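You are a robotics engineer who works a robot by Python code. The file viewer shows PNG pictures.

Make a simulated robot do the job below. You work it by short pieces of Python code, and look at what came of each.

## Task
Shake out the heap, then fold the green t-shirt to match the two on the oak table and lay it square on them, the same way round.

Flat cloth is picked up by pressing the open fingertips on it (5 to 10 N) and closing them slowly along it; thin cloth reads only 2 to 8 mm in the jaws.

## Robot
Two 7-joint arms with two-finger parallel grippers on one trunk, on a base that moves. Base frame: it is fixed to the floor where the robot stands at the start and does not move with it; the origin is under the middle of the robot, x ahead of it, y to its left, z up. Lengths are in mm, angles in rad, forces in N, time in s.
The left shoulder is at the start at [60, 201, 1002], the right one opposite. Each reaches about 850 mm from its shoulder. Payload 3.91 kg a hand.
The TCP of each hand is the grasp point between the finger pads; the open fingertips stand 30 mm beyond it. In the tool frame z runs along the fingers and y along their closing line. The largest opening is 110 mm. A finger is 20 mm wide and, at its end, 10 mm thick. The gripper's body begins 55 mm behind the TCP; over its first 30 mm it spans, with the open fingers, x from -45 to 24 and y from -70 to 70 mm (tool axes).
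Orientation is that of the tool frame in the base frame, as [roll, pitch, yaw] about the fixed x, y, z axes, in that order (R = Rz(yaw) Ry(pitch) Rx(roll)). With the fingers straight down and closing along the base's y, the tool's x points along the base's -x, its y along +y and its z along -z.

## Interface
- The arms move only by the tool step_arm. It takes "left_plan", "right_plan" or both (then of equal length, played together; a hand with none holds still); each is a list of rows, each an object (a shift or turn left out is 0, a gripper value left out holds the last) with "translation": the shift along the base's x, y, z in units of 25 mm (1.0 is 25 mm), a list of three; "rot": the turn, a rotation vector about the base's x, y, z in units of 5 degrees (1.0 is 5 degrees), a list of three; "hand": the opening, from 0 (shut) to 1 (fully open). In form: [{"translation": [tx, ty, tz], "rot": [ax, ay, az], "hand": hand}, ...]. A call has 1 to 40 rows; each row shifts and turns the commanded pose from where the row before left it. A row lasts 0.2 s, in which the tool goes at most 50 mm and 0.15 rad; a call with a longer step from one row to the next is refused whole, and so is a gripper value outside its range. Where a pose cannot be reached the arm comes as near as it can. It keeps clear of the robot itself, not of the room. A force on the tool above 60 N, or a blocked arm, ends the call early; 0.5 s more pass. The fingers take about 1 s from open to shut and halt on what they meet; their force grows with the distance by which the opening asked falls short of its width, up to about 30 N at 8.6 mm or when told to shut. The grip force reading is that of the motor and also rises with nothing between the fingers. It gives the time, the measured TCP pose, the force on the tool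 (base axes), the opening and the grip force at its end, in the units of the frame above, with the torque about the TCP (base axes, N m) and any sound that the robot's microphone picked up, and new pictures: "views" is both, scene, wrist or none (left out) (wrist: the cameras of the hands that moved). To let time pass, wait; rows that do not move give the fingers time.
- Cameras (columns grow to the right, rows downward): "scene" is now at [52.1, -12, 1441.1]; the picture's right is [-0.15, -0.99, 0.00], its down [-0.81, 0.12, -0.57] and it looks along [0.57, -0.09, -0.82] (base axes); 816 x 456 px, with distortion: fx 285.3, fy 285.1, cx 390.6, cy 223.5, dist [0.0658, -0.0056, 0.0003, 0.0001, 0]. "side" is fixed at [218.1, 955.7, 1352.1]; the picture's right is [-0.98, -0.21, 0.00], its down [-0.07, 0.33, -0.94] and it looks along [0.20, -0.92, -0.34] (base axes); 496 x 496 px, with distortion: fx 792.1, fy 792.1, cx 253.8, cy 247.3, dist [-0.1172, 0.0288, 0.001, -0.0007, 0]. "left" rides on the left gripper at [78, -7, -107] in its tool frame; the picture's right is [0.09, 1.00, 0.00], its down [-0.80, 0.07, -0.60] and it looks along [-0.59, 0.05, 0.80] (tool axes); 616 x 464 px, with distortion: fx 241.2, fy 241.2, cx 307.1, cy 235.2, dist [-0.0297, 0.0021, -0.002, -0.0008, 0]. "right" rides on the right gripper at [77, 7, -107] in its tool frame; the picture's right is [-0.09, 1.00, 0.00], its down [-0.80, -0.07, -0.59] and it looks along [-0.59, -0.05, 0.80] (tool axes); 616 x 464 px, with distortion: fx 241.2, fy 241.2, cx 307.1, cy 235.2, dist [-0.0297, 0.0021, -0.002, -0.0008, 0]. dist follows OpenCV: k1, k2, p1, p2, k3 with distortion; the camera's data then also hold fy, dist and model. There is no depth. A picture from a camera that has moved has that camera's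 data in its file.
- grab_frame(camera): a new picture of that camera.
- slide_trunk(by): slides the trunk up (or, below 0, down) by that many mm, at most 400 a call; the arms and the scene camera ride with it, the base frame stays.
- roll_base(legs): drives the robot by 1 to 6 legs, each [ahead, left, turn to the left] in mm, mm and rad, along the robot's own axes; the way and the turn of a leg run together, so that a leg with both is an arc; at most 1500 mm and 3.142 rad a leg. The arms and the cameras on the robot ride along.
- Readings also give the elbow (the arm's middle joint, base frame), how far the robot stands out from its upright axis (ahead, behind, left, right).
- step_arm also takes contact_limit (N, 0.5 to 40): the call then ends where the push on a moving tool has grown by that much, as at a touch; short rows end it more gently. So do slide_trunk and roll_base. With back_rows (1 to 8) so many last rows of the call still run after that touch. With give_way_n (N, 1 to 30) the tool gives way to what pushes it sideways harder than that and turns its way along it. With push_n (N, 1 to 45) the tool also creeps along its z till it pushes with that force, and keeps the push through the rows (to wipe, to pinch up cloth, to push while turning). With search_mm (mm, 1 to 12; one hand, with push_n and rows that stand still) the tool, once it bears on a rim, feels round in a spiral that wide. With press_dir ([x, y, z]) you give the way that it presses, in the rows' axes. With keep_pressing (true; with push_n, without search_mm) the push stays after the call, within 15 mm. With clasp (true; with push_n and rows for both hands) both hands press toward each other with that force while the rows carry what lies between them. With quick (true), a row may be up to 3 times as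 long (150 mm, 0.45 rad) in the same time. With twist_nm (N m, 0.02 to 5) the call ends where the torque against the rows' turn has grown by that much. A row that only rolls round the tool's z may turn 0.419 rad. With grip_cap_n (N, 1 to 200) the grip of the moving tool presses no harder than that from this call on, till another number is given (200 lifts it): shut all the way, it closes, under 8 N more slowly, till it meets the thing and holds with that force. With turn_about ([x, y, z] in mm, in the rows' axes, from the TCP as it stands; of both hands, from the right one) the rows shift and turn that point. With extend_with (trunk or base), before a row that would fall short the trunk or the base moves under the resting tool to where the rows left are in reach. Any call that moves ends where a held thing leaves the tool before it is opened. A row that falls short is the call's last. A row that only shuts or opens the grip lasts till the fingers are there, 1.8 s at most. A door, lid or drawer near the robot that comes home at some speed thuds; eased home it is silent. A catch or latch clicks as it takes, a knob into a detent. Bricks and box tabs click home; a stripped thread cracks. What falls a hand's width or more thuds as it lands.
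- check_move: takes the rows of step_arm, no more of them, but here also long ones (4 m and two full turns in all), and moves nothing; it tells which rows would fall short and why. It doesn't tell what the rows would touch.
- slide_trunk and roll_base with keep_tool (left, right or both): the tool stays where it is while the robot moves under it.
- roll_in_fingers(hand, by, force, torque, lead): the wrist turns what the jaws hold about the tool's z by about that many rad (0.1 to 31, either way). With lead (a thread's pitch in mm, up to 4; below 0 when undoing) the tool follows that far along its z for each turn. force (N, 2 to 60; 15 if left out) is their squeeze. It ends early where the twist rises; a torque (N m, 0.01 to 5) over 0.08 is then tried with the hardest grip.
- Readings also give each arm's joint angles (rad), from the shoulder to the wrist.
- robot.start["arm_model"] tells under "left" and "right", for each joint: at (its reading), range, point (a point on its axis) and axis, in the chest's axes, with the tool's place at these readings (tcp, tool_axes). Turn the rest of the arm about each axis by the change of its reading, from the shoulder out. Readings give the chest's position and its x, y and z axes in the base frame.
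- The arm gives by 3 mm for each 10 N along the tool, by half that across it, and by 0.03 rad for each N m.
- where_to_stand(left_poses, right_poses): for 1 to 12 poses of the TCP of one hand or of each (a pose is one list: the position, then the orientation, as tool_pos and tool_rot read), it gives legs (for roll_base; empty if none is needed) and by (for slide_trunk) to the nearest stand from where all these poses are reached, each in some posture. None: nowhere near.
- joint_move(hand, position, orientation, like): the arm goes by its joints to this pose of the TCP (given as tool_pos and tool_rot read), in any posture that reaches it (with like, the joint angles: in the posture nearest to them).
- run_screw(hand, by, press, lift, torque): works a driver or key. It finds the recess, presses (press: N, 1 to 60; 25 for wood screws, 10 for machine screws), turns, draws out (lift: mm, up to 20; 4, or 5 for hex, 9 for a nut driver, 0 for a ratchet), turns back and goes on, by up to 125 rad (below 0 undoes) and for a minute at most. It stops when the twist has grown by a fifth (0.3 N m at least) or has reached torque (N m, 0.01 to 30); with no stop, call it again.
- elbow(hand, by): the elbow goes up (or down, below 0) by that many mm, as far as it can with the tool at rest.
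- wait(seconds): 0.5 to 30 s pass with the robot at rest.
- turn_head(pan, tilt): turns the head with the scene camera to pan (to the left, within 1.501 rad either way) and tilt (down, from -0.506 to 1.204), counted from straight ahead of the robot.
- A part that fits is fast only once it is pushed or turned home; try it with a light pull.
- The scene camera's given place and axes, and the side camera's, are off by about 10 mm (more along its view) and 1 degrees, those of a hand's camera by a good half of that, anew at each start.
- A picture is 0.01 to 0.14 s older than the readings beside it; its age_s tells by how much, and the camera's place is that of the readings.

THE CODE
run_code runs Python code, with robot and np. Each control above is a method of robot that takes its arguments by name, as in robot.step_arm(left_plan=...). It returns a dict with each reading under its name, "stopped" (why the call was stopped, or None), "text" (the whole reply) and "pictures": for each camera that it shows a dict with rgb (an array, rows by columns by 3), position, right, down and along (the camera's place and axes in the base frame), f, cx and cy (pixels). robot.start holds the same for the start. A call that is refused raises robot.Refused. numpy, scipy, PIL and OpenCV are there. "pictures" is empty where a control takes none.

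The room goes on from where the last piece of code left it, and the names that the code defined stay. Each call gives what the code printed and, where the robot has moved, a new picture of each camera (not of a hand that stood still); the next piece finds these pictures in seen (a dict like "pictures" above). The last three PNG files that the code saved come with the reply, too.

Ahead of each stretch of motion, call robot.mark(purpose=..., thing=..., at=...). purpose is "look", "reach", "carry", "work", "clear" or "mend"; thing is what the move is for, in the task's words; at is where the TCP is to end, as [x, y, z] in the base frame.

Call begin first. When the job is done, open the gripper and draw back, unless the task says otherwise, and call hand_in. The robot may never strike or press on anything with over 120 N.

Request:
begin()

```text
The code runs in /workdir/runs/start0.
time_s: 0.0
left_tool_pos: [409.6, 175.7, 1107.6]
left_tool_rot: [3.142, -0.002, -3.142]
left_force: [0.0, 0.0, 0.0]
left_moment: [0.0, 0.0, 0.0]
left_opening: 110.0
left_grasp_force: 0.1
left_joint angles: [-0.332, 0.188, 0.035, 1.536, -0.333, 1.548, 0.396]
left_elbow: [120.0, 296.0, 1321.0]
right_tool_pos: [421.3, -144.0, 1057.7]
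right_tool_rot: [3.142, 0.0, -3.14]
right_force: [0.0, 0.0, 0.0]
right_moment: [0.0, 0.0, 0.0]
right_opening: 110.0
right_grasp_force: 0.0
right_joint angles: [-0.23, 0.278, 0.187, 1.62, -0.375, 1.407, 0.504]
right_elbow: [150.0, -293.0, 1314.0]
trunk travel left (down, up): [-446.0, 144.0]
robot x, y, heading: [-1.5, -0.0, 0.001]
stands out: [470.0, 290.0, 370.0, 370.0]
chest position: [1.5, 0.1, 1001.4]
chest axes: [[1.0, 0.0, -0.0015], [0.0, 1.0, -0.0001], [0.0015, 0.0001, 1.0]]
head pan, tilt: [-0.15, 0.96]
at 0 s; pictures: scene, right, left, side
```

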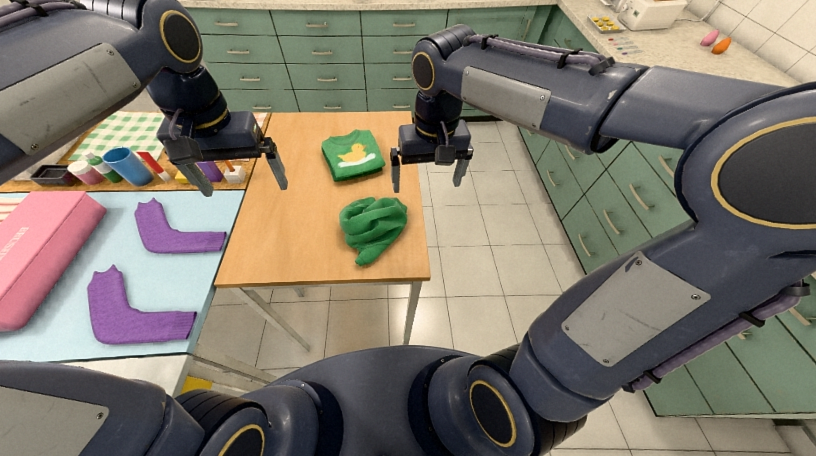

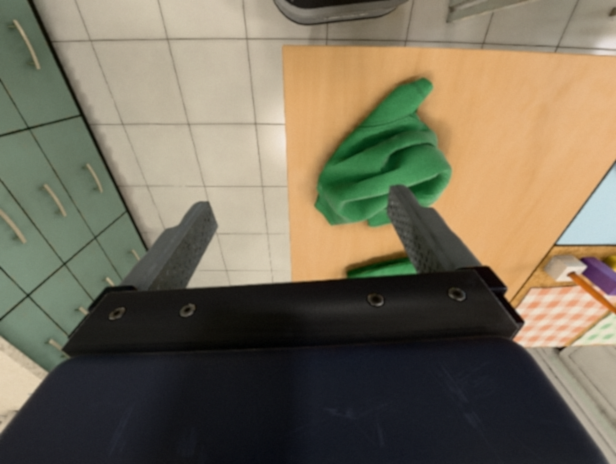

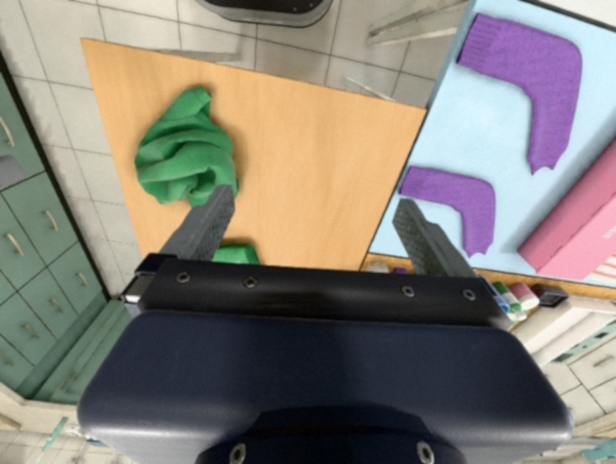

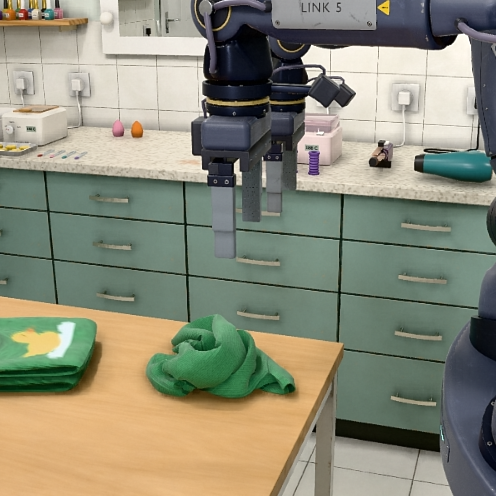

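```python
import cv2, numpy as np
from PIL import Image
print(robot.start.keys())
P=robot.start['pictures']
for k,v in P.items():
    print(k,{kk:(vv if kk!='rgb' else vv.shape) for kk,vv in v.items()})
def crop(p,box,s,name):
    im=p['rgb'] if isinstance(p,dict) else p
    x0,y0,x1,y1=box
    c=cv2.resize(im[y0:y1,x0:x1],None,fx=s,fy=s,interpolation=cv2.INTER_CUBIC)
    Image.fromarray(c).save(name)
crop(P['scene'],(200,95,450,300),5,'a.png')
crop(P['side'],(0,280,360,496),3,'b.png')
print(robot.start['arm_model'])
print(robot.start['text'])
```

```text
dict_keys(['stopped', 'text', 'time_s', 'left_tool_pos', 'left_tool_rot', 'left_force', 'left_moment', 'left_opening', 'left_grasp_force', 'left_joint angles', 'left_elbow', 'right_tool_pos', 'right_tool_rot', 'right_force', 'right_moment', 'right_opening', 'right_grasp_force', 'right_joint angles', 'right_elbow', 'trunk travel left (down, up)', 'robot x, y, heading', 'stands out', 'chest position', 'chest axes', 'head pan, tilt', 'pictures', 'arm_model'])
scene {'position': array([  52.1,  -12. , 1441.1]), 'right': array([-1.495e-01, -9.888e-01,  3.000e-04]), 'down': array([-0.811 ,  0.1224, -0.5721]), 'along': array([ 0.5657, -0.0857, -0.8202]), 'f': 285.3, 'cx': 390.6, 'cy': 223.5, 'fy': 285.1, 'dist': array([ 0.0658, -0.0056,  0.0003,  0.0001,  0.    ]), 'model': 'radial', 'age_s': 0.089, 'rgb': (456, 816, 3)}
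right {'position': array([ 344.5, -136.4, 1164.8]), 'right': array([ 8.680e-02,  9.962e-01, -5.000e-04]), 'down': array([ 0.8011, -0.0695,  0.5946]), 'along': array([ 0.5923, -0.052 , -0.804 ]), 'f': 241.2, 'cx': 307.1, 'cy': 235.2, 'fy': 241.2, 'dist': array([-0.0297,  0.0021, -0.002 , -0.0008,  0.    ]), 'model': 'radial', 'age_s': 0.08, 'rgb': (464, 616, 3)}
left {'position': array([ 332.5,  168.3, 1215.1]), 'right': array([-8.800e-02,  9.961e-01, -8.000e-04]), 'down': array([0.8011, 0.0713, 0.5944]), 'along': array([ 0.5922,  0.0516, -0.8042]), 'f': 241.2, 'cx': 307.1, 'cy': 235.2, 'fy': 241.2, 'dist': array([-0.0297,  0.0021, -0.002 , -0.0008,  0.    ]), 'model': 'radial', 'age_s': 0.073, 'rgb': (464, 616, 3)}
side {'position': array([ 218.1,  955.7, 1352.1]), 'right': array([-0.9775, -0.211 ,  0.    ]), 'down': array([-0.0714,  0.3308, -0.941 ]), 'along': array([ 0.1986, -0.9198, -0.3384]), 'f': 792.1, 'cx': 253.8, 'cy': 247.3, 'fy': 792.1, 'dist': array([-0.1172,  0.0288,  0.001 , -0.0007,  0.    ]), 'model': 'radial', 'age_s': 0.072, 'rgb': (496, 496, 3)}
{'left': {'at': [-0.33196, 0.18867, 0.03421, 1.53641, -0.33283, 1.54741, 0.39549], 'range': [[-2.25147, 2.25147], [-1.46608, 2.05949], [-2.56563, 2.56563], [0.03491, 2.6529], [-2.86234, 2.86234], [-2.00713, 2.00713], [-3.00197, 3.00197]], 'point': [[58.7, 146.2, -150.9], [58.5, 201.4, 0.3], [76.3, 229.7, 96.0], [117.9, 295.8, 319.4], [210.1, 257.3, 317.2], [405.8, 175.5, 312.7], [405.9, 175.5, 242.7]], 'axis': [[-0.0014, 0.3429, 0.9394], [0.3264, 0.8881, -0.3236], [-0.1759, -0.2793, -0.944], [0.358, 0.8751, -0.3257], [-0.9225, 0.3854, 0.0215], [0.3855, 0.9227, 0.001], [-0.0021, -0.0002, 1.0]], 'slides': [False, False, False, False, False, False, False], 'tcp': [406.2, 175.6, 107.7], 'tool_axes': [[-1.0, 0.0002,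 -0.0021], [0.0002, 1.0, 0.0002], [0.0021, 0.0002, -1.0]]}, 'right': {'at': [-0.22969, 0.27733, 0.1871, 1.62001, -0.37559, 1.40708, 0.50405], 'range': [[-2.25147, 2.25147], [-1.46608, 2.05949], [-2.56563, 2.56563], [0.03491, 2.6529], [-2.86234, 2.86234], [-2.00713, 2.00713], [-3.00197, 3.00197]], 'point': [[58.7, -146.3, -150.9], [58.5, -201.5, 0.3], [85.4, -229.0, 94.1], [148.1, -293.1, 313.0], [234.4, -245.5, 297.0], [417.6, -144.2, 262.8], [417.8, -144.2, 192.8]], 'axis': [[0.0014, 0.3429, -0.9394], [-0.2283, 0.9147, 0.3336], [0.2652, -0.2713, 0.9253], [-0.3985, 0.843, 0.3614], [0.8639, 0.4773, -0.1609], [-0.4838, 0.8752, -0.0007], [0.0022, 0.0004, -1.0]], 'slides': [False, False, False, False, False, False, False], 'tcp': [418.1, -144.1, 57.8], 'tool_axes': [[-1.0, -0.0009, -0.0022], [-0.0009, 1.0, 0.0004], [0.0022, 0.0004, -1.0]]}}
time_s: 0.0
left_tool_pos: [409.6, 175.7, 1107.6]
left_tool_rot: [3.142, -0.002, -3.142]
left_force: [0.0, 0.0, 0.0]
left_moment: [0.0, 0.0, 0.0]
left_opening: 110.0
left_grasp_force: 0.1
left_joint angles: [-0.332, 0.188, 0.035, 1.536, -0.333, 1.548, 0.396]
left_elbow: [120.0, 296.0, 1321.0]
right_tool_pos: [421.3, -144.0, 1057.7]
right_tool_rot: [3.142, 0.0, -3.14]
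right_force: [0.0, 0.0, 0.0]
right_moment: [0.0, 0.0, 0.0]
right_opening: 110.0
right_grasp_force: 0.0
right_joint angles: [-0.23, 0.278, 0.187, 1.62, -0.375, 1.407, 0.504]
right_elbow: [150.0, -293.0, 1314.0]
trunk travel left (down, up): [-446.0, 144.0]
robot x, y, heading: [-1.5, -0.0, 0.001]
stands out: [470.0, 290.0, 370.0, 370.0]
chest position: [1.5, 0.1, 1001.4]
chest axes: [[1.0, 0.0, -0.0015], [0.0, 1.0, -0.0001], [0.0015, 0.0001, 1.0]]
head pan, tilt: [-0.15, 0.96]
at 0 s; pictures: a.png, b.png
```

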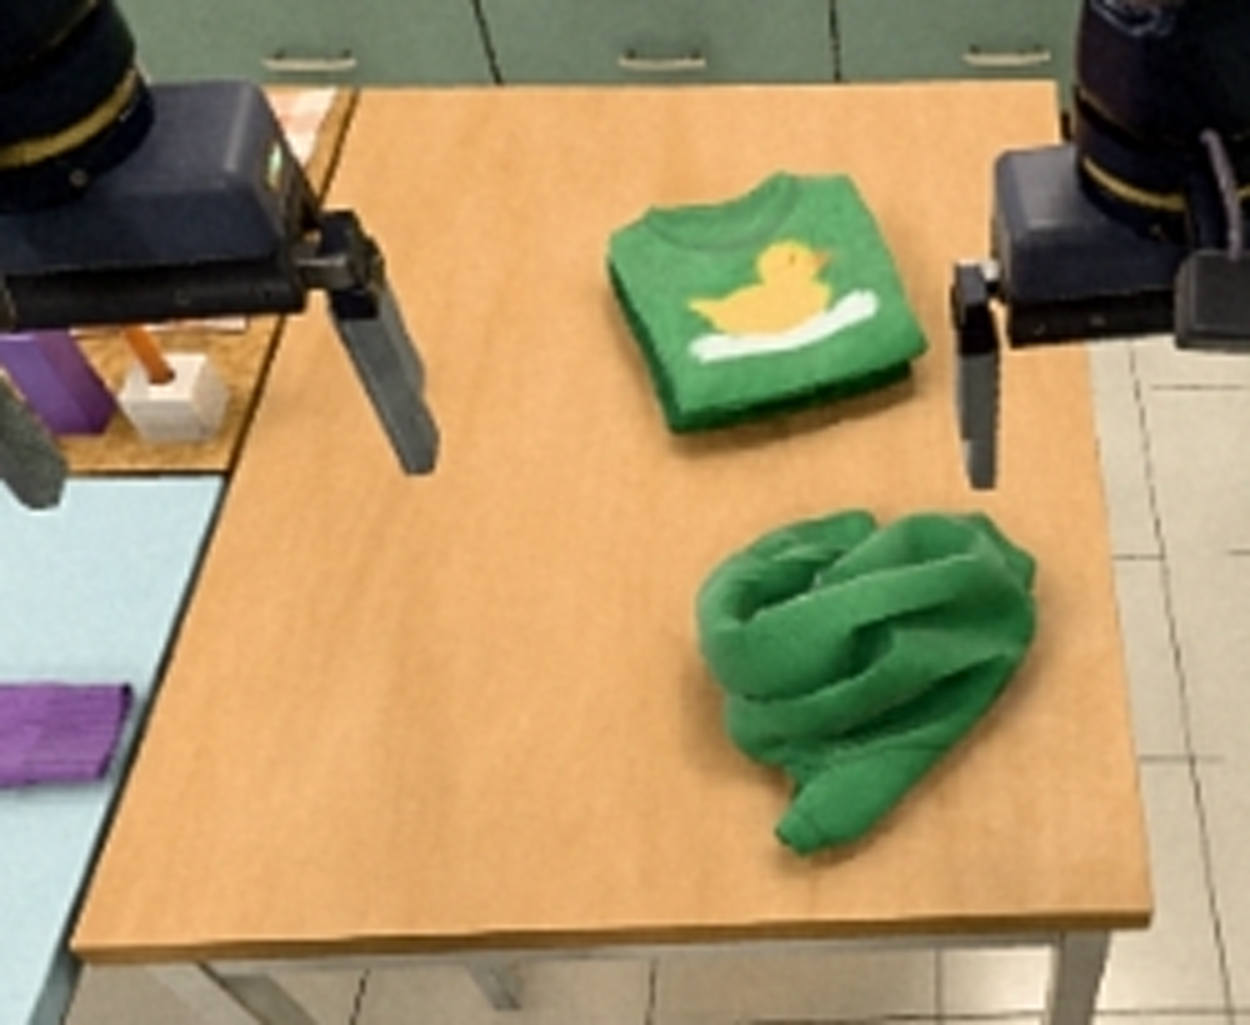

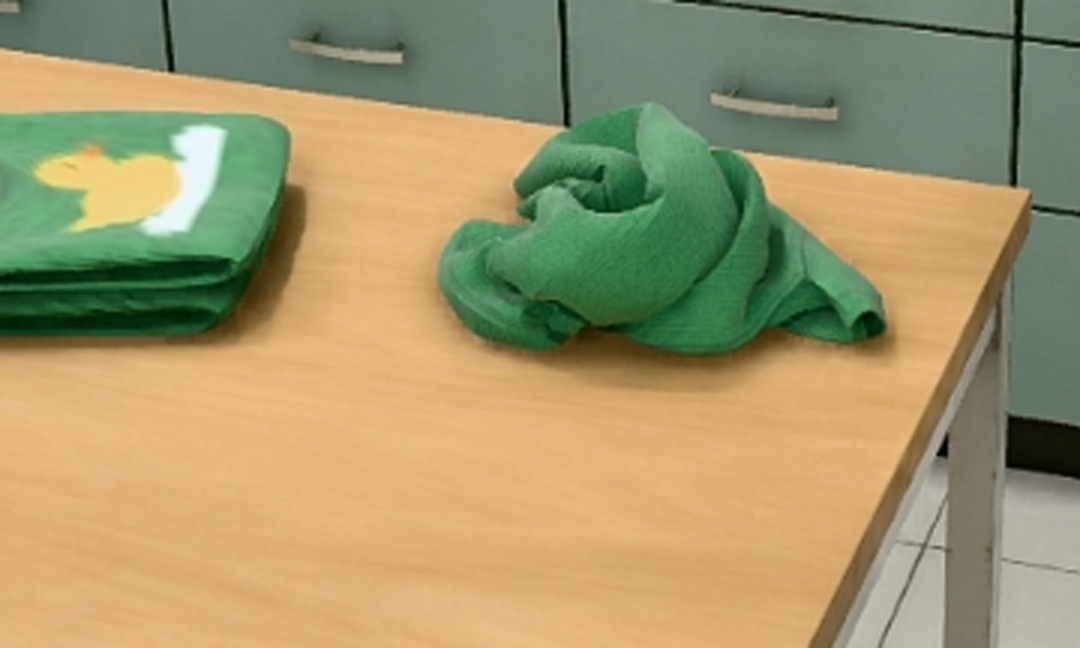

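```python
def K(p): return np.array([[p['f'],0,p['cx']],[0,p.get('fy',p['f']),p['cy']],[0,0,1]])
def Rm(p): return np.array([p['right'],p['down'],p['along']])
def ray(p,uv):
    n=cv2.undistortPointsIter(np.array([[uv]],float),K(p),np.array(p['dist']),None,None,(3,100,1e-9))[0,0]
    d=Rm(p).T@np.array([n[0],n[1],1.]); return np.array(p['position'],float),d/np.linalg.norm(d)
def onz(p,uv,z):
    o,d=ray(p,uv); return o+d*(z-o[2])/d[2]
def proj(p,X):
    X=np.atleast_2d(np.array(X,float)); c=(X-p['position'])@Rm(p).T
    x=c[:,0]/c[:,2]; y=c[:,1]/c[:,2]; k1,k2,p1,p2,k3=p['dist']; r2=x*x+y*y
    f=1+k1*r2+k2*r2**2+k3*r2**3
    xd=x*f+2*p1*x*y+p2*(r2+2*x*x); yd=y*f+p1*(r2+2*y*y)+2*p2*x*y
    u=np.stack([p['f']*xd+p['cx'],p.get('fy',p['f'])*yd+p['cy']],1)
    u[(c[:,2]<=0)|(r2>5)]=-1e4
    return u
def tri(obs):
    A=np.zeros((3,3));b=np.zeros(3);L=[]
    for p,uv in obs:
        o,d=ray(p,uv);M=np.eye(3)-np.outer(d,d);A+=M;b+=M@o;L.append((o,M))
    X=np.linalg.solve(A,b)
    return X.round(1),[round(float(np.linalg.norm(M@(X-o))),1) for o,M in L]
# table corners
print('near right',tri([(P['scene'],(430.2,277.6)),(P['side'],(343.5,343.8)),(P['right'],(283,45)),(P['left'],(80.5,38))]))
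print('near left',tri([(P['scene'],(214.5,284.3)),(P['left'],(426,109))]))
for z in (740,750,760,770):
    print(z,[onz(P['scene'],uv,z).round() for uv in [(430.2,277.6),(214.5,284.3),(271.5,112.7),(411,111.2)]])
print('cuff',tri([(P['scene'],(358,264)),(P['side'],(290,388)),(P['right'],(428,83)),(P['left'],(205,91))]))
```

```text
near right (array([ 325.8, -157.7,  789.1]), [5.9, 11.0, 7.5, 8.2])
near left (array([377.7, 349. , 813.1]), [3.1, 3.1])
740 [array([ 348., -163.,  740.]), array([416., 387., 740.]), array([1142.,  305.,  740.]), array([1075., -251.,  740.])]
750 [array([ 344., -160.,  750.]), array([411., 381., 750.]), array([1126.,  301.,  750.]), array([1061., -247.,  750.])]
760 [array([ 340., -158.,  760.]), array([405., 376., 760.]), array([1111.,  296.,  760.]), array([1046., -244.,  760.])]
770 [array([ 335., -156.,  770.]), array([400., 370., 770.]), array([1095.,  292.,  770.]), array([1032., -241.,  770.])]
cuff (array([379.3,  18.1, 805.9]), [2.5, 9.2, 3.7, 5.4])
at 0 s; pictures: none, as the robot has not moved
```

```python
def topview(p,z,xr=(250,1100),yr=(-300,450),s=1.2,grid=True,name=None):
    H=int((xr[1]-xr[0])*s);W=int((yr[1]-yr[0])*s)
    r,c=np.mgrid[0:H,0:W]
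    X=np.stack([xr[1]-r/s,yr[1]-c/s,np.full(r.shape,z,float)],-1).reshape(-1,3)
    u=proj(p,X).reshape(H,W,2).astype(np.float32)
    im=cv2.remap(p['rgb'],u[...,0],u[...,1],cv2.INTER_CUBIC)
    if grid:
        ov=im.copy()
        for x in range(int(np.ceil(xr[0]/50)*50),xr[1],50):
            rr=int((xr[1]-x)*s);cv2.line(ov,(0,rr),(W,rr),(255,255,255),1)
        for y in range(int(np.ceil(yr[0]/50)*50),yr[1],50):
            cc=int((yr[1]-y)*s);cv2.line(ov,(cc,0),(cc,H),(255,255,255),1)
        im=cv2.addWeighted(ov,0.35,im,0.65,0)
        for x in range(int(np.ceil(xr[0]/50)*50),xr[1],50):
            rr=int((xr[1]-x)*s);cv2.putText(im,str(x),(2,rr-2),0,0.42,(0,0,255),1,cv2.LINE_AA)
        for y in range(int(np.ceil(yr[0]/50)*50),yr[1],50):
            cc=int((yr[1]-y)*s);cv2.putText(im,str(y),(cc+2,12),0,0.42,(255,0,0),1,cv2.LINE_AA)
    if name: Image.fromarray(im).save(name)
    return im
topview(P['scene'],790,name='a.png')
Image.fromarray(np.hstack([topview(P[k],790,xr=(250,850),s=0.9) for k in ('left','right')])).save('b.png')
topview(P['side'],790,xr=(250,850),name='c.png');
```

```text
at 0 s; pictures: a.png, b.png, c.png
```

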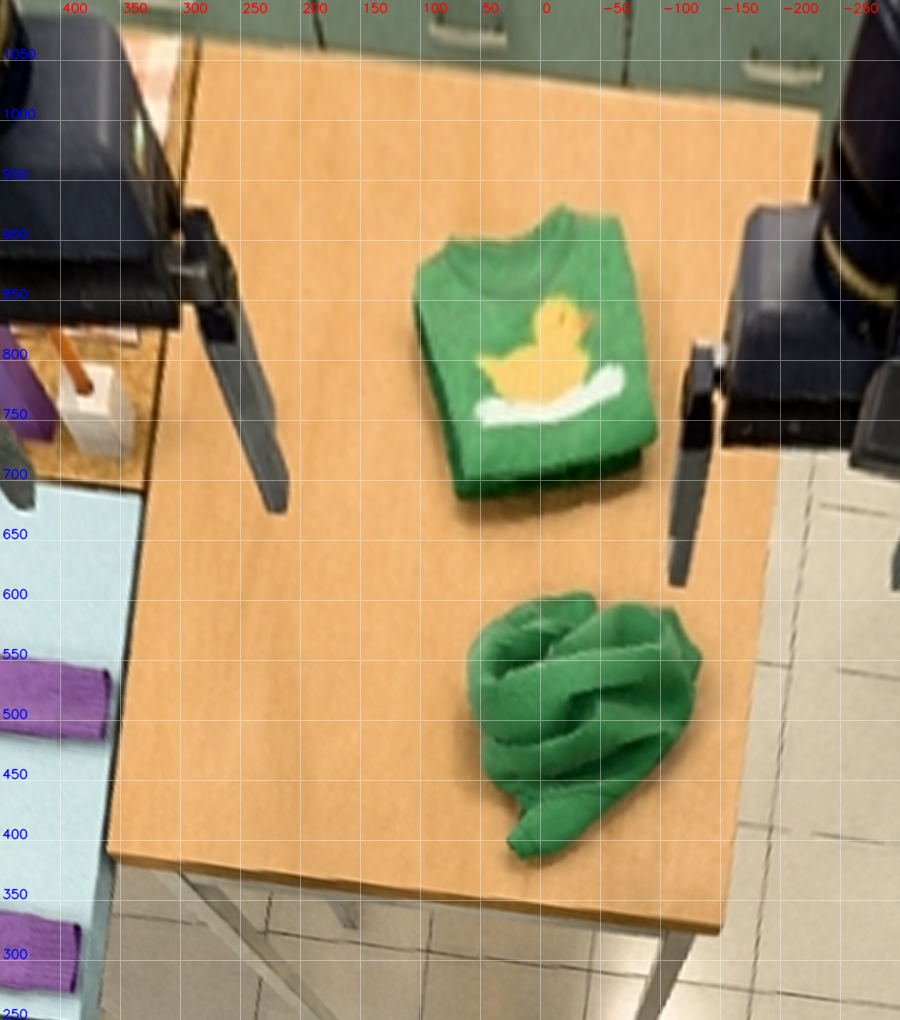

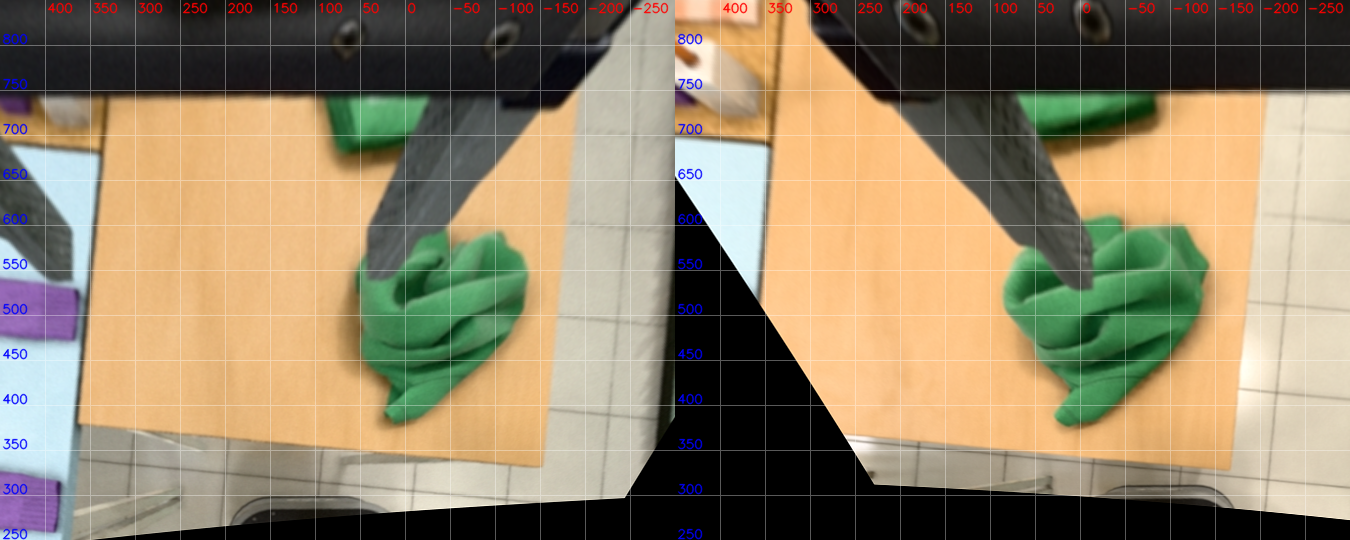

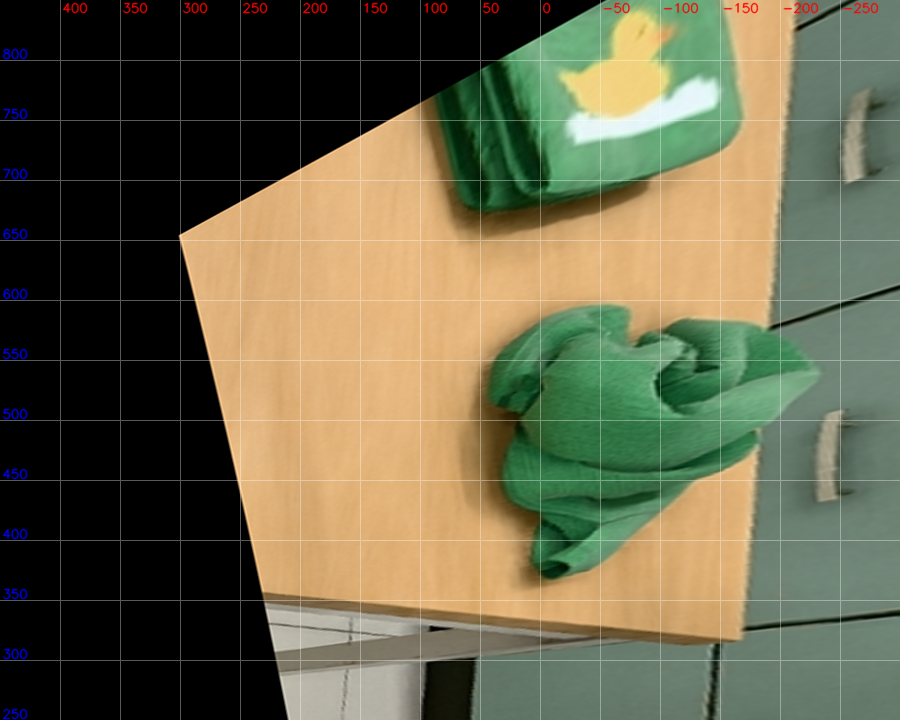

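```python
def avg(cam,n=4):
    ims=[]
    for i in range(n):
        r=robot.grab_frame(camera=cam)
        p=r['pictures'][cam] if 'pictures' in r else r
        ims.append(p['rgb'].astype(np.float32))
    p=dict(p);p['rgb']=np.clip(np.mean(ims,0),0,255).astype(np.uint8);return p
S0={k:avg(k) for k in ('scene','side','left','right')}
def enh(im,g=0.8):
    im=(255*(im/255.)**g).astype(np.uint8)
    b=cv2.GaussianBlur(im,(0,0),1.2); return cv2.addWeighted(im,1.8,b,-0.8,0)
crop(enh(S0['right']['rgb']),(300,65,470,240),6,'a.png')
crop(enh(S0['side']['rgb'],0.7),(0,300,310,410),5,'b.png')
crop(enh(S0['scene']['rgb'],0.7),(310,120,420,275),7,'c.png')
```

```text
at 0 s; pictures: a.png, b.png, c.png
```

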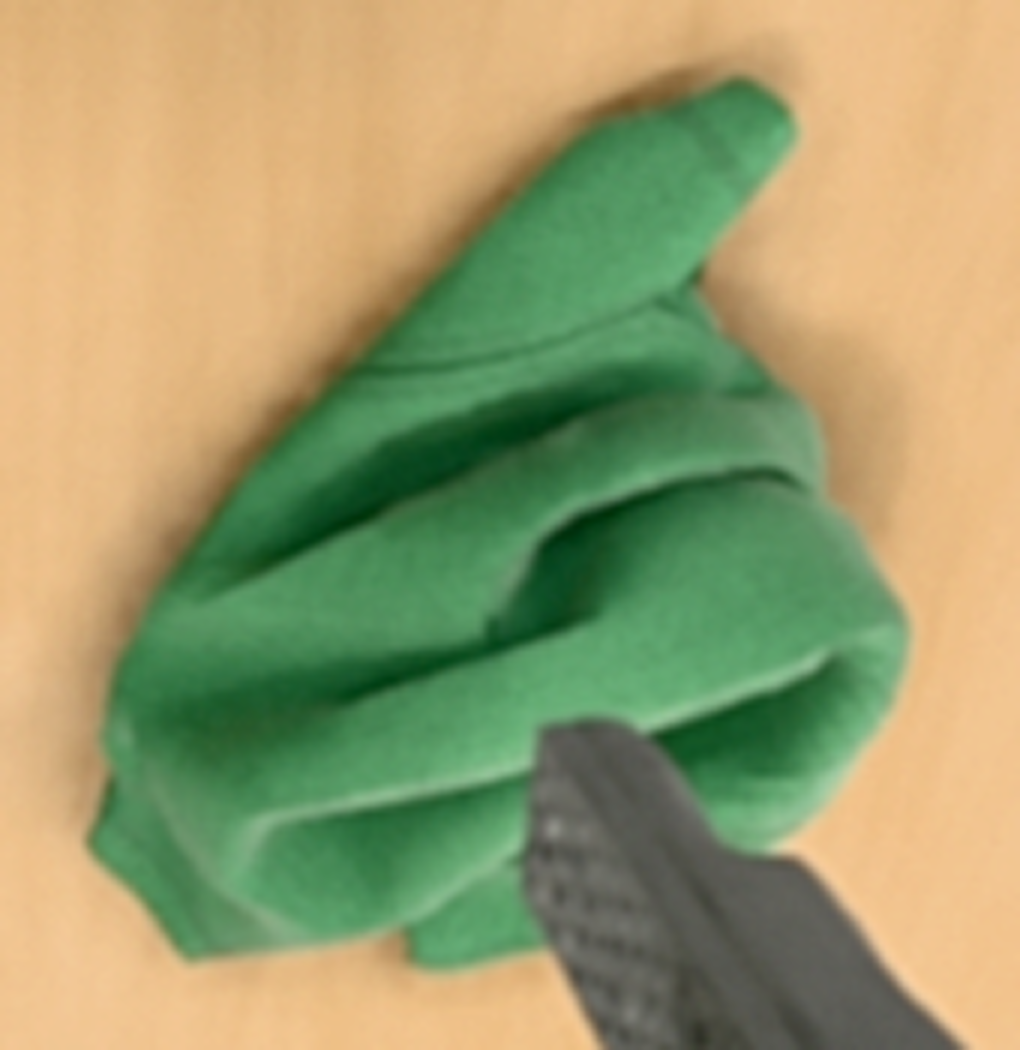

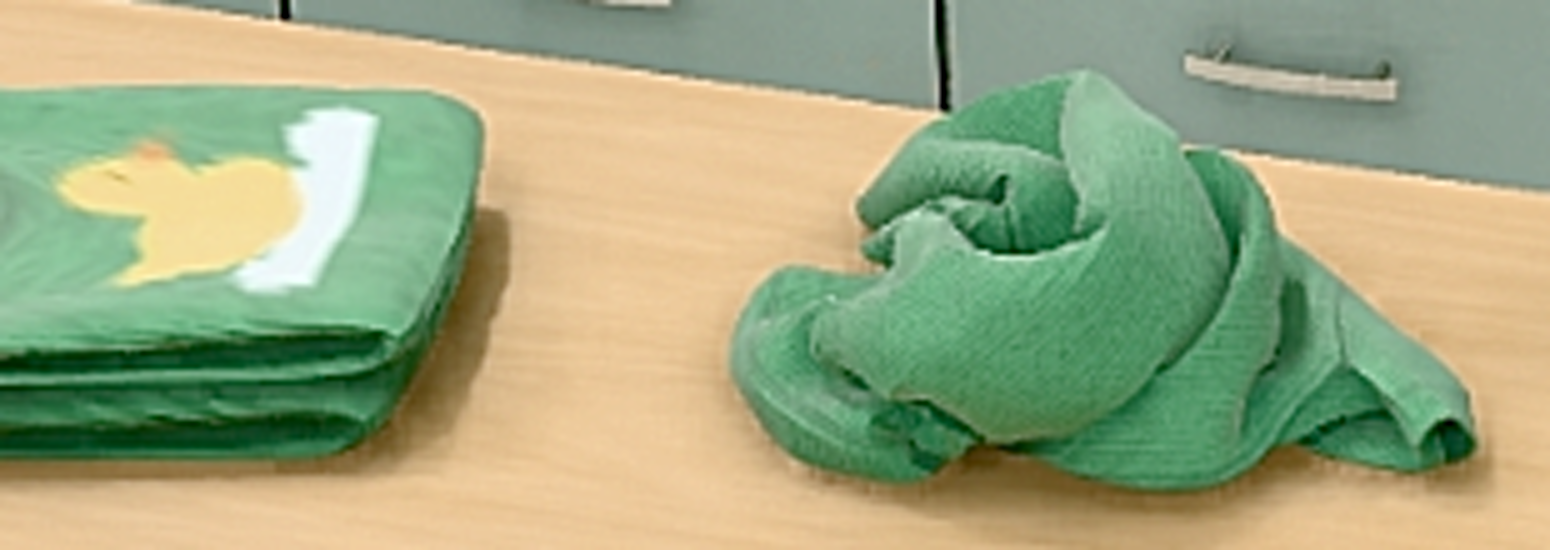

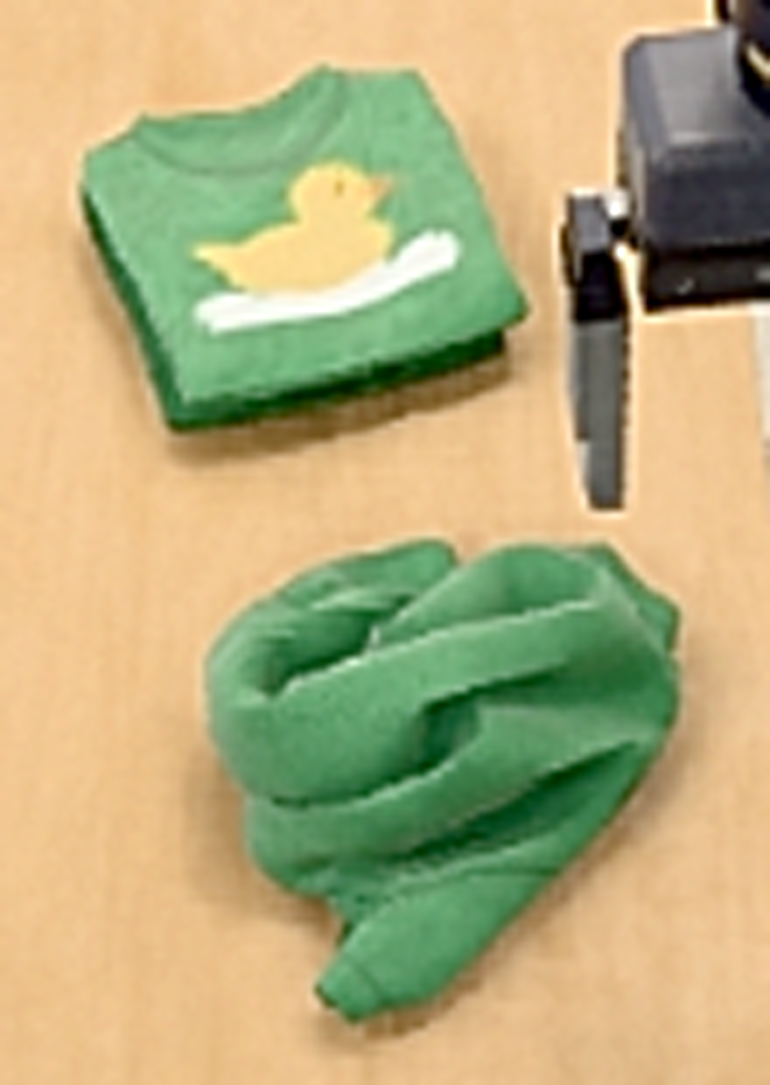

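```python
crop(enh(S0['left']['rgb']),(120,75,260,220),7,'a.png')
crop(enh(S0['right']['rgb']),(240,0,616,70),3,'b.png')
crop(enh(S0['left']['rgb']),(150,0,526,120),3,'c.png')
print('shoulder',tri([(S0['scene'],(390,244.3)),(S0['side'],(267.6,356)),(S0['right'],(360.8,127))]))
print('armpit',tri([(S0['scene'],(361,250)),(S0['side'],(267,374)),(S0['right'],(410,115.5))]))
print('beak',tri([(S0['scene'],(366,146.3)),(S0['side'],(31.5,327.5))]))
print('tail',tri([(S0['scene'],(337.3,155.3)),(S0['side'],(22.5,357))]))
print('white L',tri([(S0['scene'],(338.5,166)),(S0['side'],(53,357.5))]))
print('white R',tri([(S0['scene'],(375.3,155)),(S0['side'],(68,322.5))]))
print('near-left top corner',tri([(S0['scene'],(336,178)),(S0['side'],(80,367))]))
for z in (825,835):
    print(z,[onz(S0['scene'],uv,z).round() for uv in [(336,178),(385,165),(369.5,130),(322,142.5),(329.5,136.5),(356,129.5)]])
```

```text
shoulder (array([423.5, -68.1, 807.7]), [1.6, 5.3, 4.5])
armpit (array([412.4,   1. , 814.8]), [7.4, 6.8, 7.7])
beak (array([784.8, -43.1, 827.6]), [1.0, 1.0])
tail (array([752.6,  49.6, 828.7]), [2.2, 2.2])
white L (array([704.3,  48. , 831.4]), [0.6, 0.6])
white R (array([735. , -67.3, 830.9]), [1.9, 1.9])
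near-left top corner (array([659.3,  58.1, 827.4]), [1.0, 1.0])
825 [array([663.,  58., 825.]), array([696., -92., 825.]), array([869., -63., 825.]), array([828.,  96., 825.]), array([854.,  71., 825.]), array([878., -19., 825.])]
835 [array([653.,  57., 835.]), array([685., -91., 835.]), array([856., -63., 835.]), array([815.,  94., 835.]), array([841.,  70., 835.]), array([865., -18., 835.])]
at 0 s; pictures: a.png, b.png, c.png
```

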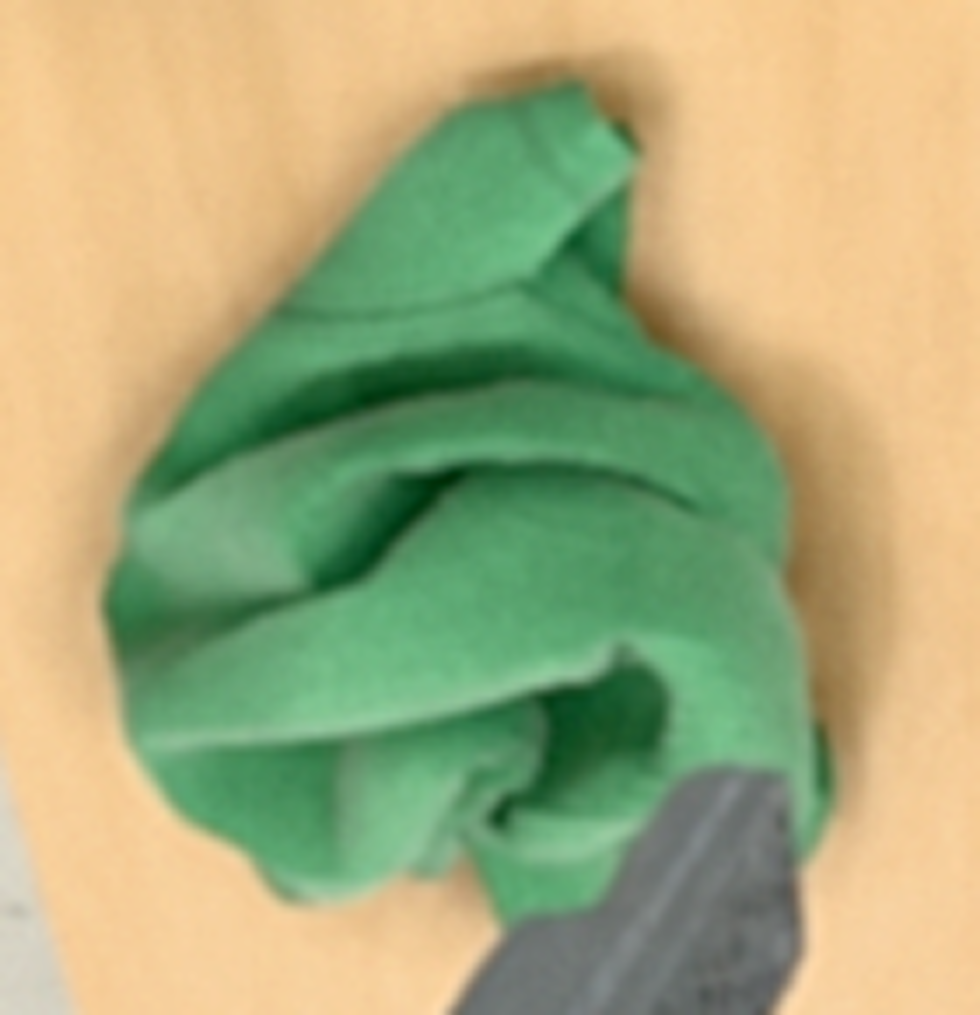

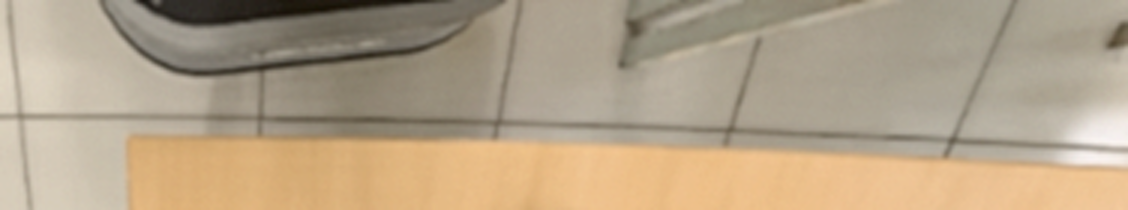

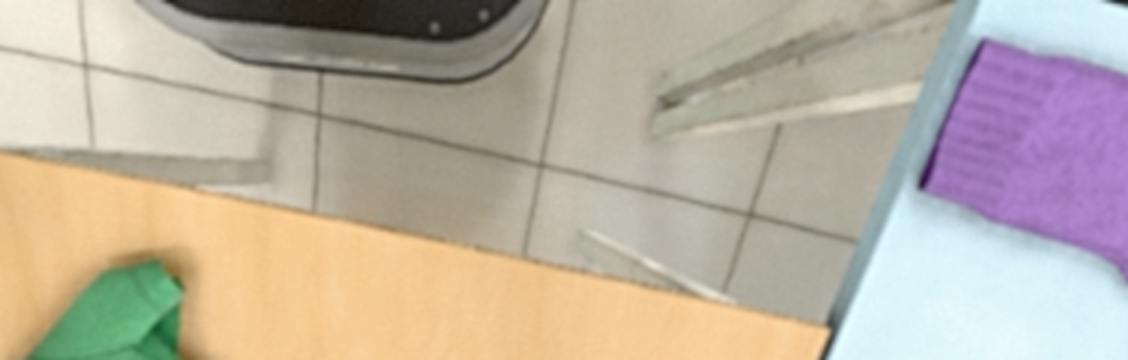

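```python
from scipy.spatial.transform import Rotation as Ro, Slerp
from scipy.interpolate import PchipInterpolator
ST=dict(robot.start)
def upd(r):
    global ST
    for k,v in r.items():
        if k not in('pictures',): ST[k]=v
    return r
def pose(h): return np.array(ST[h+'_tool_pos'],float),Ro.from_euler('xyz',ST[h+'_tool_rot'])
DOWN=Ro.from_matrix(np.diag([-1.,1,-1]))
def rz(d): return Ro.from_euler('z',d,degrees=True)
def ori(yaw,tilt=0,tdir=0):
    # yaw from default (deg); then fingers tilted by tilt (deg) toward azimuth tdir
    a=np.radians(tdir); ax=np.array([np.sin(a),-np.cos(a),0])
    return Ro.from_rotvec(ax*np.radians(tilt))*rz(yaw)*DOWN
def path(h,wps,n,ease=True,ts=None):
    # wps: list of (pos,Rot,opening mm or None); returns n rows
    p0,R0=pose(h); Ps=[p0]+[np.array(w[0],float) for w in wps]; Rs=[R0]
    for w in wps: Rs.append(w[1] if w[1] is not None else Rs[-1])
    if ts is None:
        d=[max(np.linalg.norm(Ps[i+1]-Ps[i])/50,(Rs[i+1]*Rs[i].inv()).magnitude()/0.15,1e-3) for i in range(len(wps))]
        t=np.r_[0,np.cumsum(d)]; t/=t[-1]
    else: t=np.r_[0,ts]
    u=np.linspace(0,1,n+1)
    if ease and n>3:
        k=min(3,n//3); v=np.ones(n)
        for i in range(k): v[i]=v[n-1-i]=(i+1)/(k+1)
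        u=np.r_[0,np.cumsum(v)]/v.sum()
    u=np.clip(u,0,1)
    Pi=(PchipInterpolator(t,np.array(Ps))(u) if len(Ps)>2 else Ps[0]+np.outer(u,Ps[1]-Ps[0]))
    Ri=Slerp(t,Ro.concatenate(Rs))(u)
    Os=[w[2] if len(w)>2 else None for w in wps]
    rows=[]
    for i in range(n):
        row={'translation':((Pi[i+1]-Pi[i])/25).tolist(),'rot':(np.degrees((Ri[i+1]*Ri[i].inv()).as_rotvec())/5).tolist()}
        seg=min(np.searchsorted(t,u[i+1]-1e-9)-1,len(wps)-1)
        if Os[seg] is not None: row['hand']=float(Os[seg])/110
        rows.append(row)
    return rows
def mx(rows): return max(np.linalg.norm(r['translation'])*25 for r in rows),max(np.radians(np.linalg.norm(r['rot'])*5) for r in rows)
def plan(L=None,R=None,v=40,w=0.13,n=None,tsL=None,tsR=None):
    for m in ([n] if n else range(1,41)):
        pl={}
        if L: pl['left_plan']=path('left',L,m,ts=tsL)
        if R: pl['right_plan']=path('right',R,m,ts=tsR)
        if n or all(mx(x)[0]<=v and mx(x)[1]<=w for x in pl.values()): return pl
    return pl
def show(r):
    print('t',r.get('time_s'),'stopped',r.get('stopped'))
    for h in('left','right'):
        if h+'_tool_pos' in r: print(h,r[h+'_tool_pos'],r[h+'_tool_rot'],'F',r[h+'_force'],'open',r[h+'_opening'],'grip',r[h+'_grasp_force'],'q',r[h+'_joint angles'],'elb',r[h+'_elbow'])
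def go(L=None,R=None,v=40,w=0.13,n=None,tsL=None,tsR=None,**kw):
    r=upd(robot.step_arm(**plan(L,R,v,w,n,tsL,tsR),**kw)); show(r); return r
def chk(L=None,R=None,v=40,w=0.13,n=None,tsL=None,tsR=None):
    pl=plan(L,R,v,w,n,tsL,tsR); r=robot.check_move(**pl); print(len(list(pl.values())[0]),'rows:',r['text']); return r
L1=[([425,40,1020],ori(-25),46),([429,-61,905],ori(-50),46)]
R1=[([430,-260,1090],ori(-30,15,60),None),([430,-290,1130],ori(-70,40,80),None)]
chk(L1,R1)
print(ori(-70,40,80).as_matrix().round(2))
for z in (100,200,300): print(z,onz(S0['right'],(305,24),z).round(),onz(S0['left'],(298,27),z).round())
print('leg',onz(S0['left'],(238,56),0).round(),onz(S0['left'],(346,79),0).round(),onz(S0['left'],(368,43),0).round())
```

```text
15 rows: every row is in reach
[[-0.38  0.92  0.11]
 [ 0.74  0.23  0.63]
 [ 0.56  0.32 -0.77]]
100 [ 247. -135.  100.] [242. 127. 100.]
200 [ 256. -135.  200.] [250. 131. 200.]
300 [ 265. -135.  300.] [258. 135. 300.]
leg [ 347. -114.    0.] [388. 339.   0.] [258. 405.   0.]
at 0 s; pictures: scene, side
```

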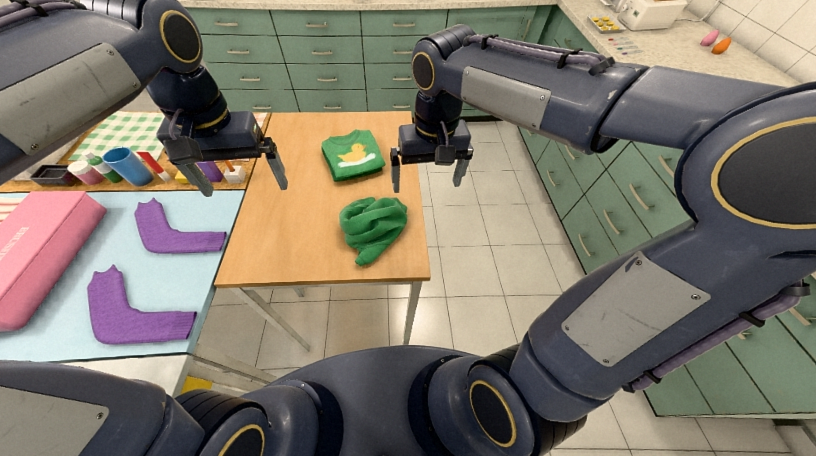

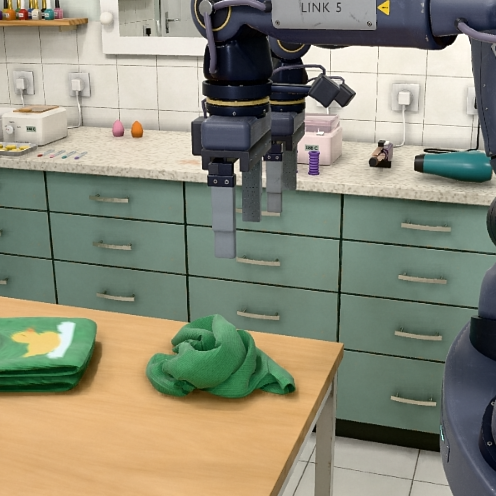

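```python
L1=[([425,40,1020],ori(-25),46),([429,-61,900],ori(-50),46)]
R1=[([440,-230,1090],ori(-45,30,90),None),([450,-250,1130],ori(-90,70,90),None)]
r=chk(L1,R1)
if 'every row' in r['text']:
    robot.mark(purpose='reach',thing='green t-shirt heap, its free shoulder',at=[429,-61,820])
    r=go(L1,R1)
```

```text
19 rows: every row is in reach
t 4.9 stopped None
left [427.9, -61.7, 900.3] [3.14, -0.003, 2.272] F [-0.3, -0.1, 0.3] open 46.2 grip 0.0 q [-0.517, 0.824, 0.211, 1.56, -0.496, 1.061, 0.117] elb [276.0, 165.0, 1259.0]
right [449.6, -250.9, 1129.9] [-3.135, -1.222, 1.564] F [-0.3, 0.5, -0.1] open 110.0 grip 0.1 q [0.325, 0.333, -0.084, 1.398, 0.827, 1.77, 1.18] elb [165.0, -344.0, 1290.0]
at 5 s; pictures: scene, right, left, side
```

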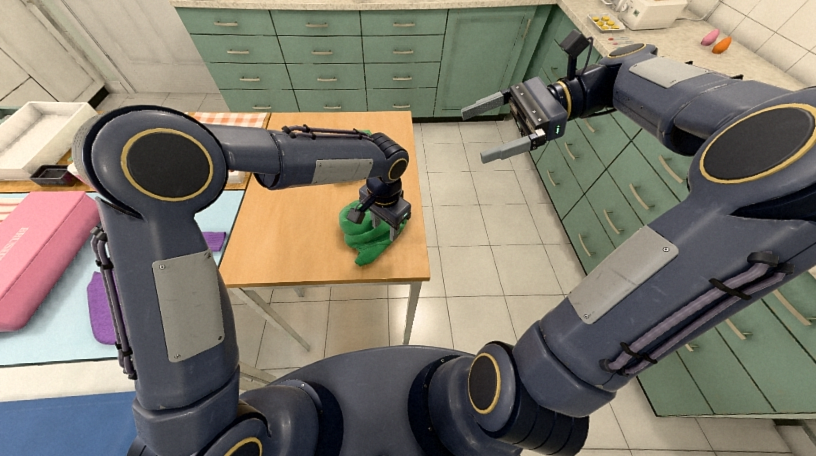

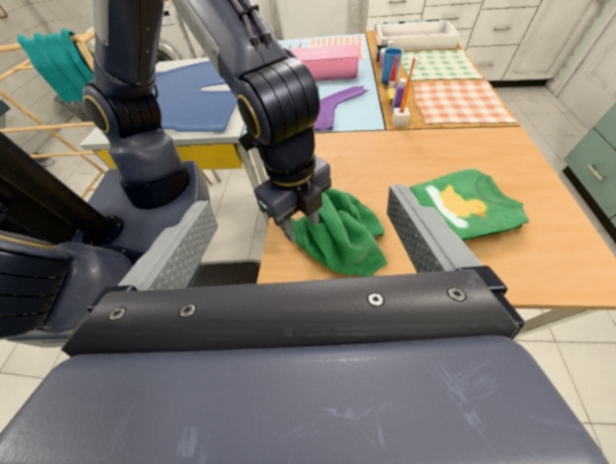

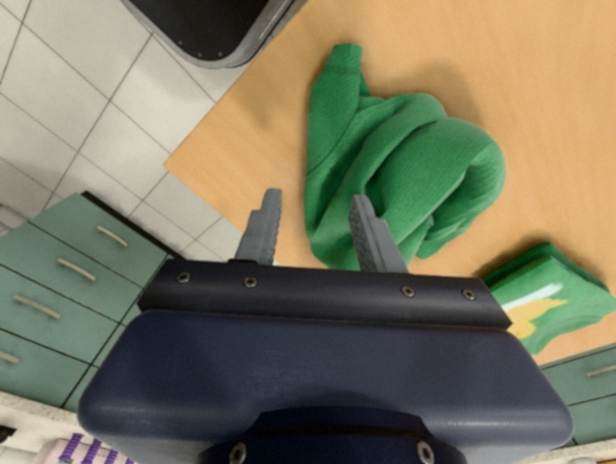

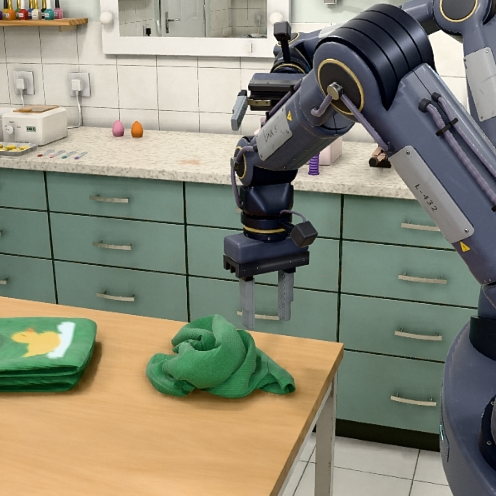

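```python
S1={k:avg(k,3) for k in ('scene','side','left','right')}
def tips(p,Rr,op,z=30):
    out=[]
    for s in(-1,1):
        out.append(np.array([p+Rr.apply([x,s*y,z]) for x,y in((-10,op/2),(10,op/2),(10,op/2+10),(-10,op/2+10))]))
    return out
def view(p,box,s,name,polys=(),pts=(),g=0.8,ticks=20):
    x0,y0,x1,y1=box
    im=cv2.resize(enh(p['rgb'],g)[y0:y1,x0:x1],None,fx=s,fy=s,interpolation=cv2.INTER_CUBIC)
    T=lambda X:((proj(p,X)-[x0,y0]+0.5)*s).round().astype(np.int32)
    for q in polys: cv2.polylines(im,[T(q)],True,(255,0,0),1,cv2.LINE_AA)
    for q in pts: cv2.circle(im,tuple(int(a) for a in T(q)[0]),4,(255,0,255),1,cv2.LINE_AA)
    if ticks:
        for u in range(-(-x0//ticks)*ticks,x1,ticks):
            c=int((u-x0+.5)*s);cv2.line(im,(c,0),(c,8),(255,0,0),1);cv2.putText(im,str(u),(c-12,20),0,0.4,(255,0,0),1,cv2.LINE_AA)
        for v in range(-(-y0//ticks)*ticks,y1,ticks):
            c=int((v-y0+.5)*s);cv2.line(im,(0,c),(8,c),(255,0,0),1);cv2.putText(im,str(v),(10,c+4),0,0.4,(255,0,0),1,cv2.LINE_AA)
    if name: Image.fromarray(im).save(name)
    return im
p,Rr=pose('left')
view(S1['left'],(240,30,520,290),4,'a.png',polys=tips(p,Rr,46)+tips(p+[0,0,-80],Rr,46))
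view(S1['right'],(400,150,550,260),7,'b.png')
view(S1['left'],(470,230,616,370),7,'c.png')
print('corner',tri([(S1['left'],(164,165)),(S0['right'],(283,45)),(S0['left'],(80.5,38))]))
print('shoulder',tri([(S1['left'],(306,176)),(S0['right'],(360.8,127)),(S0['left'],(160,119.5))]))
```

```text
corner (array([ 330.8, -166.7,  772.5]), [3.4, 3.8, 2.7])
shoulder (array([433.3, -67.1, 792.3]), [4.8, 2.0, 3.2])
at 5 s; pictures: a.png, b.png, c.png
```

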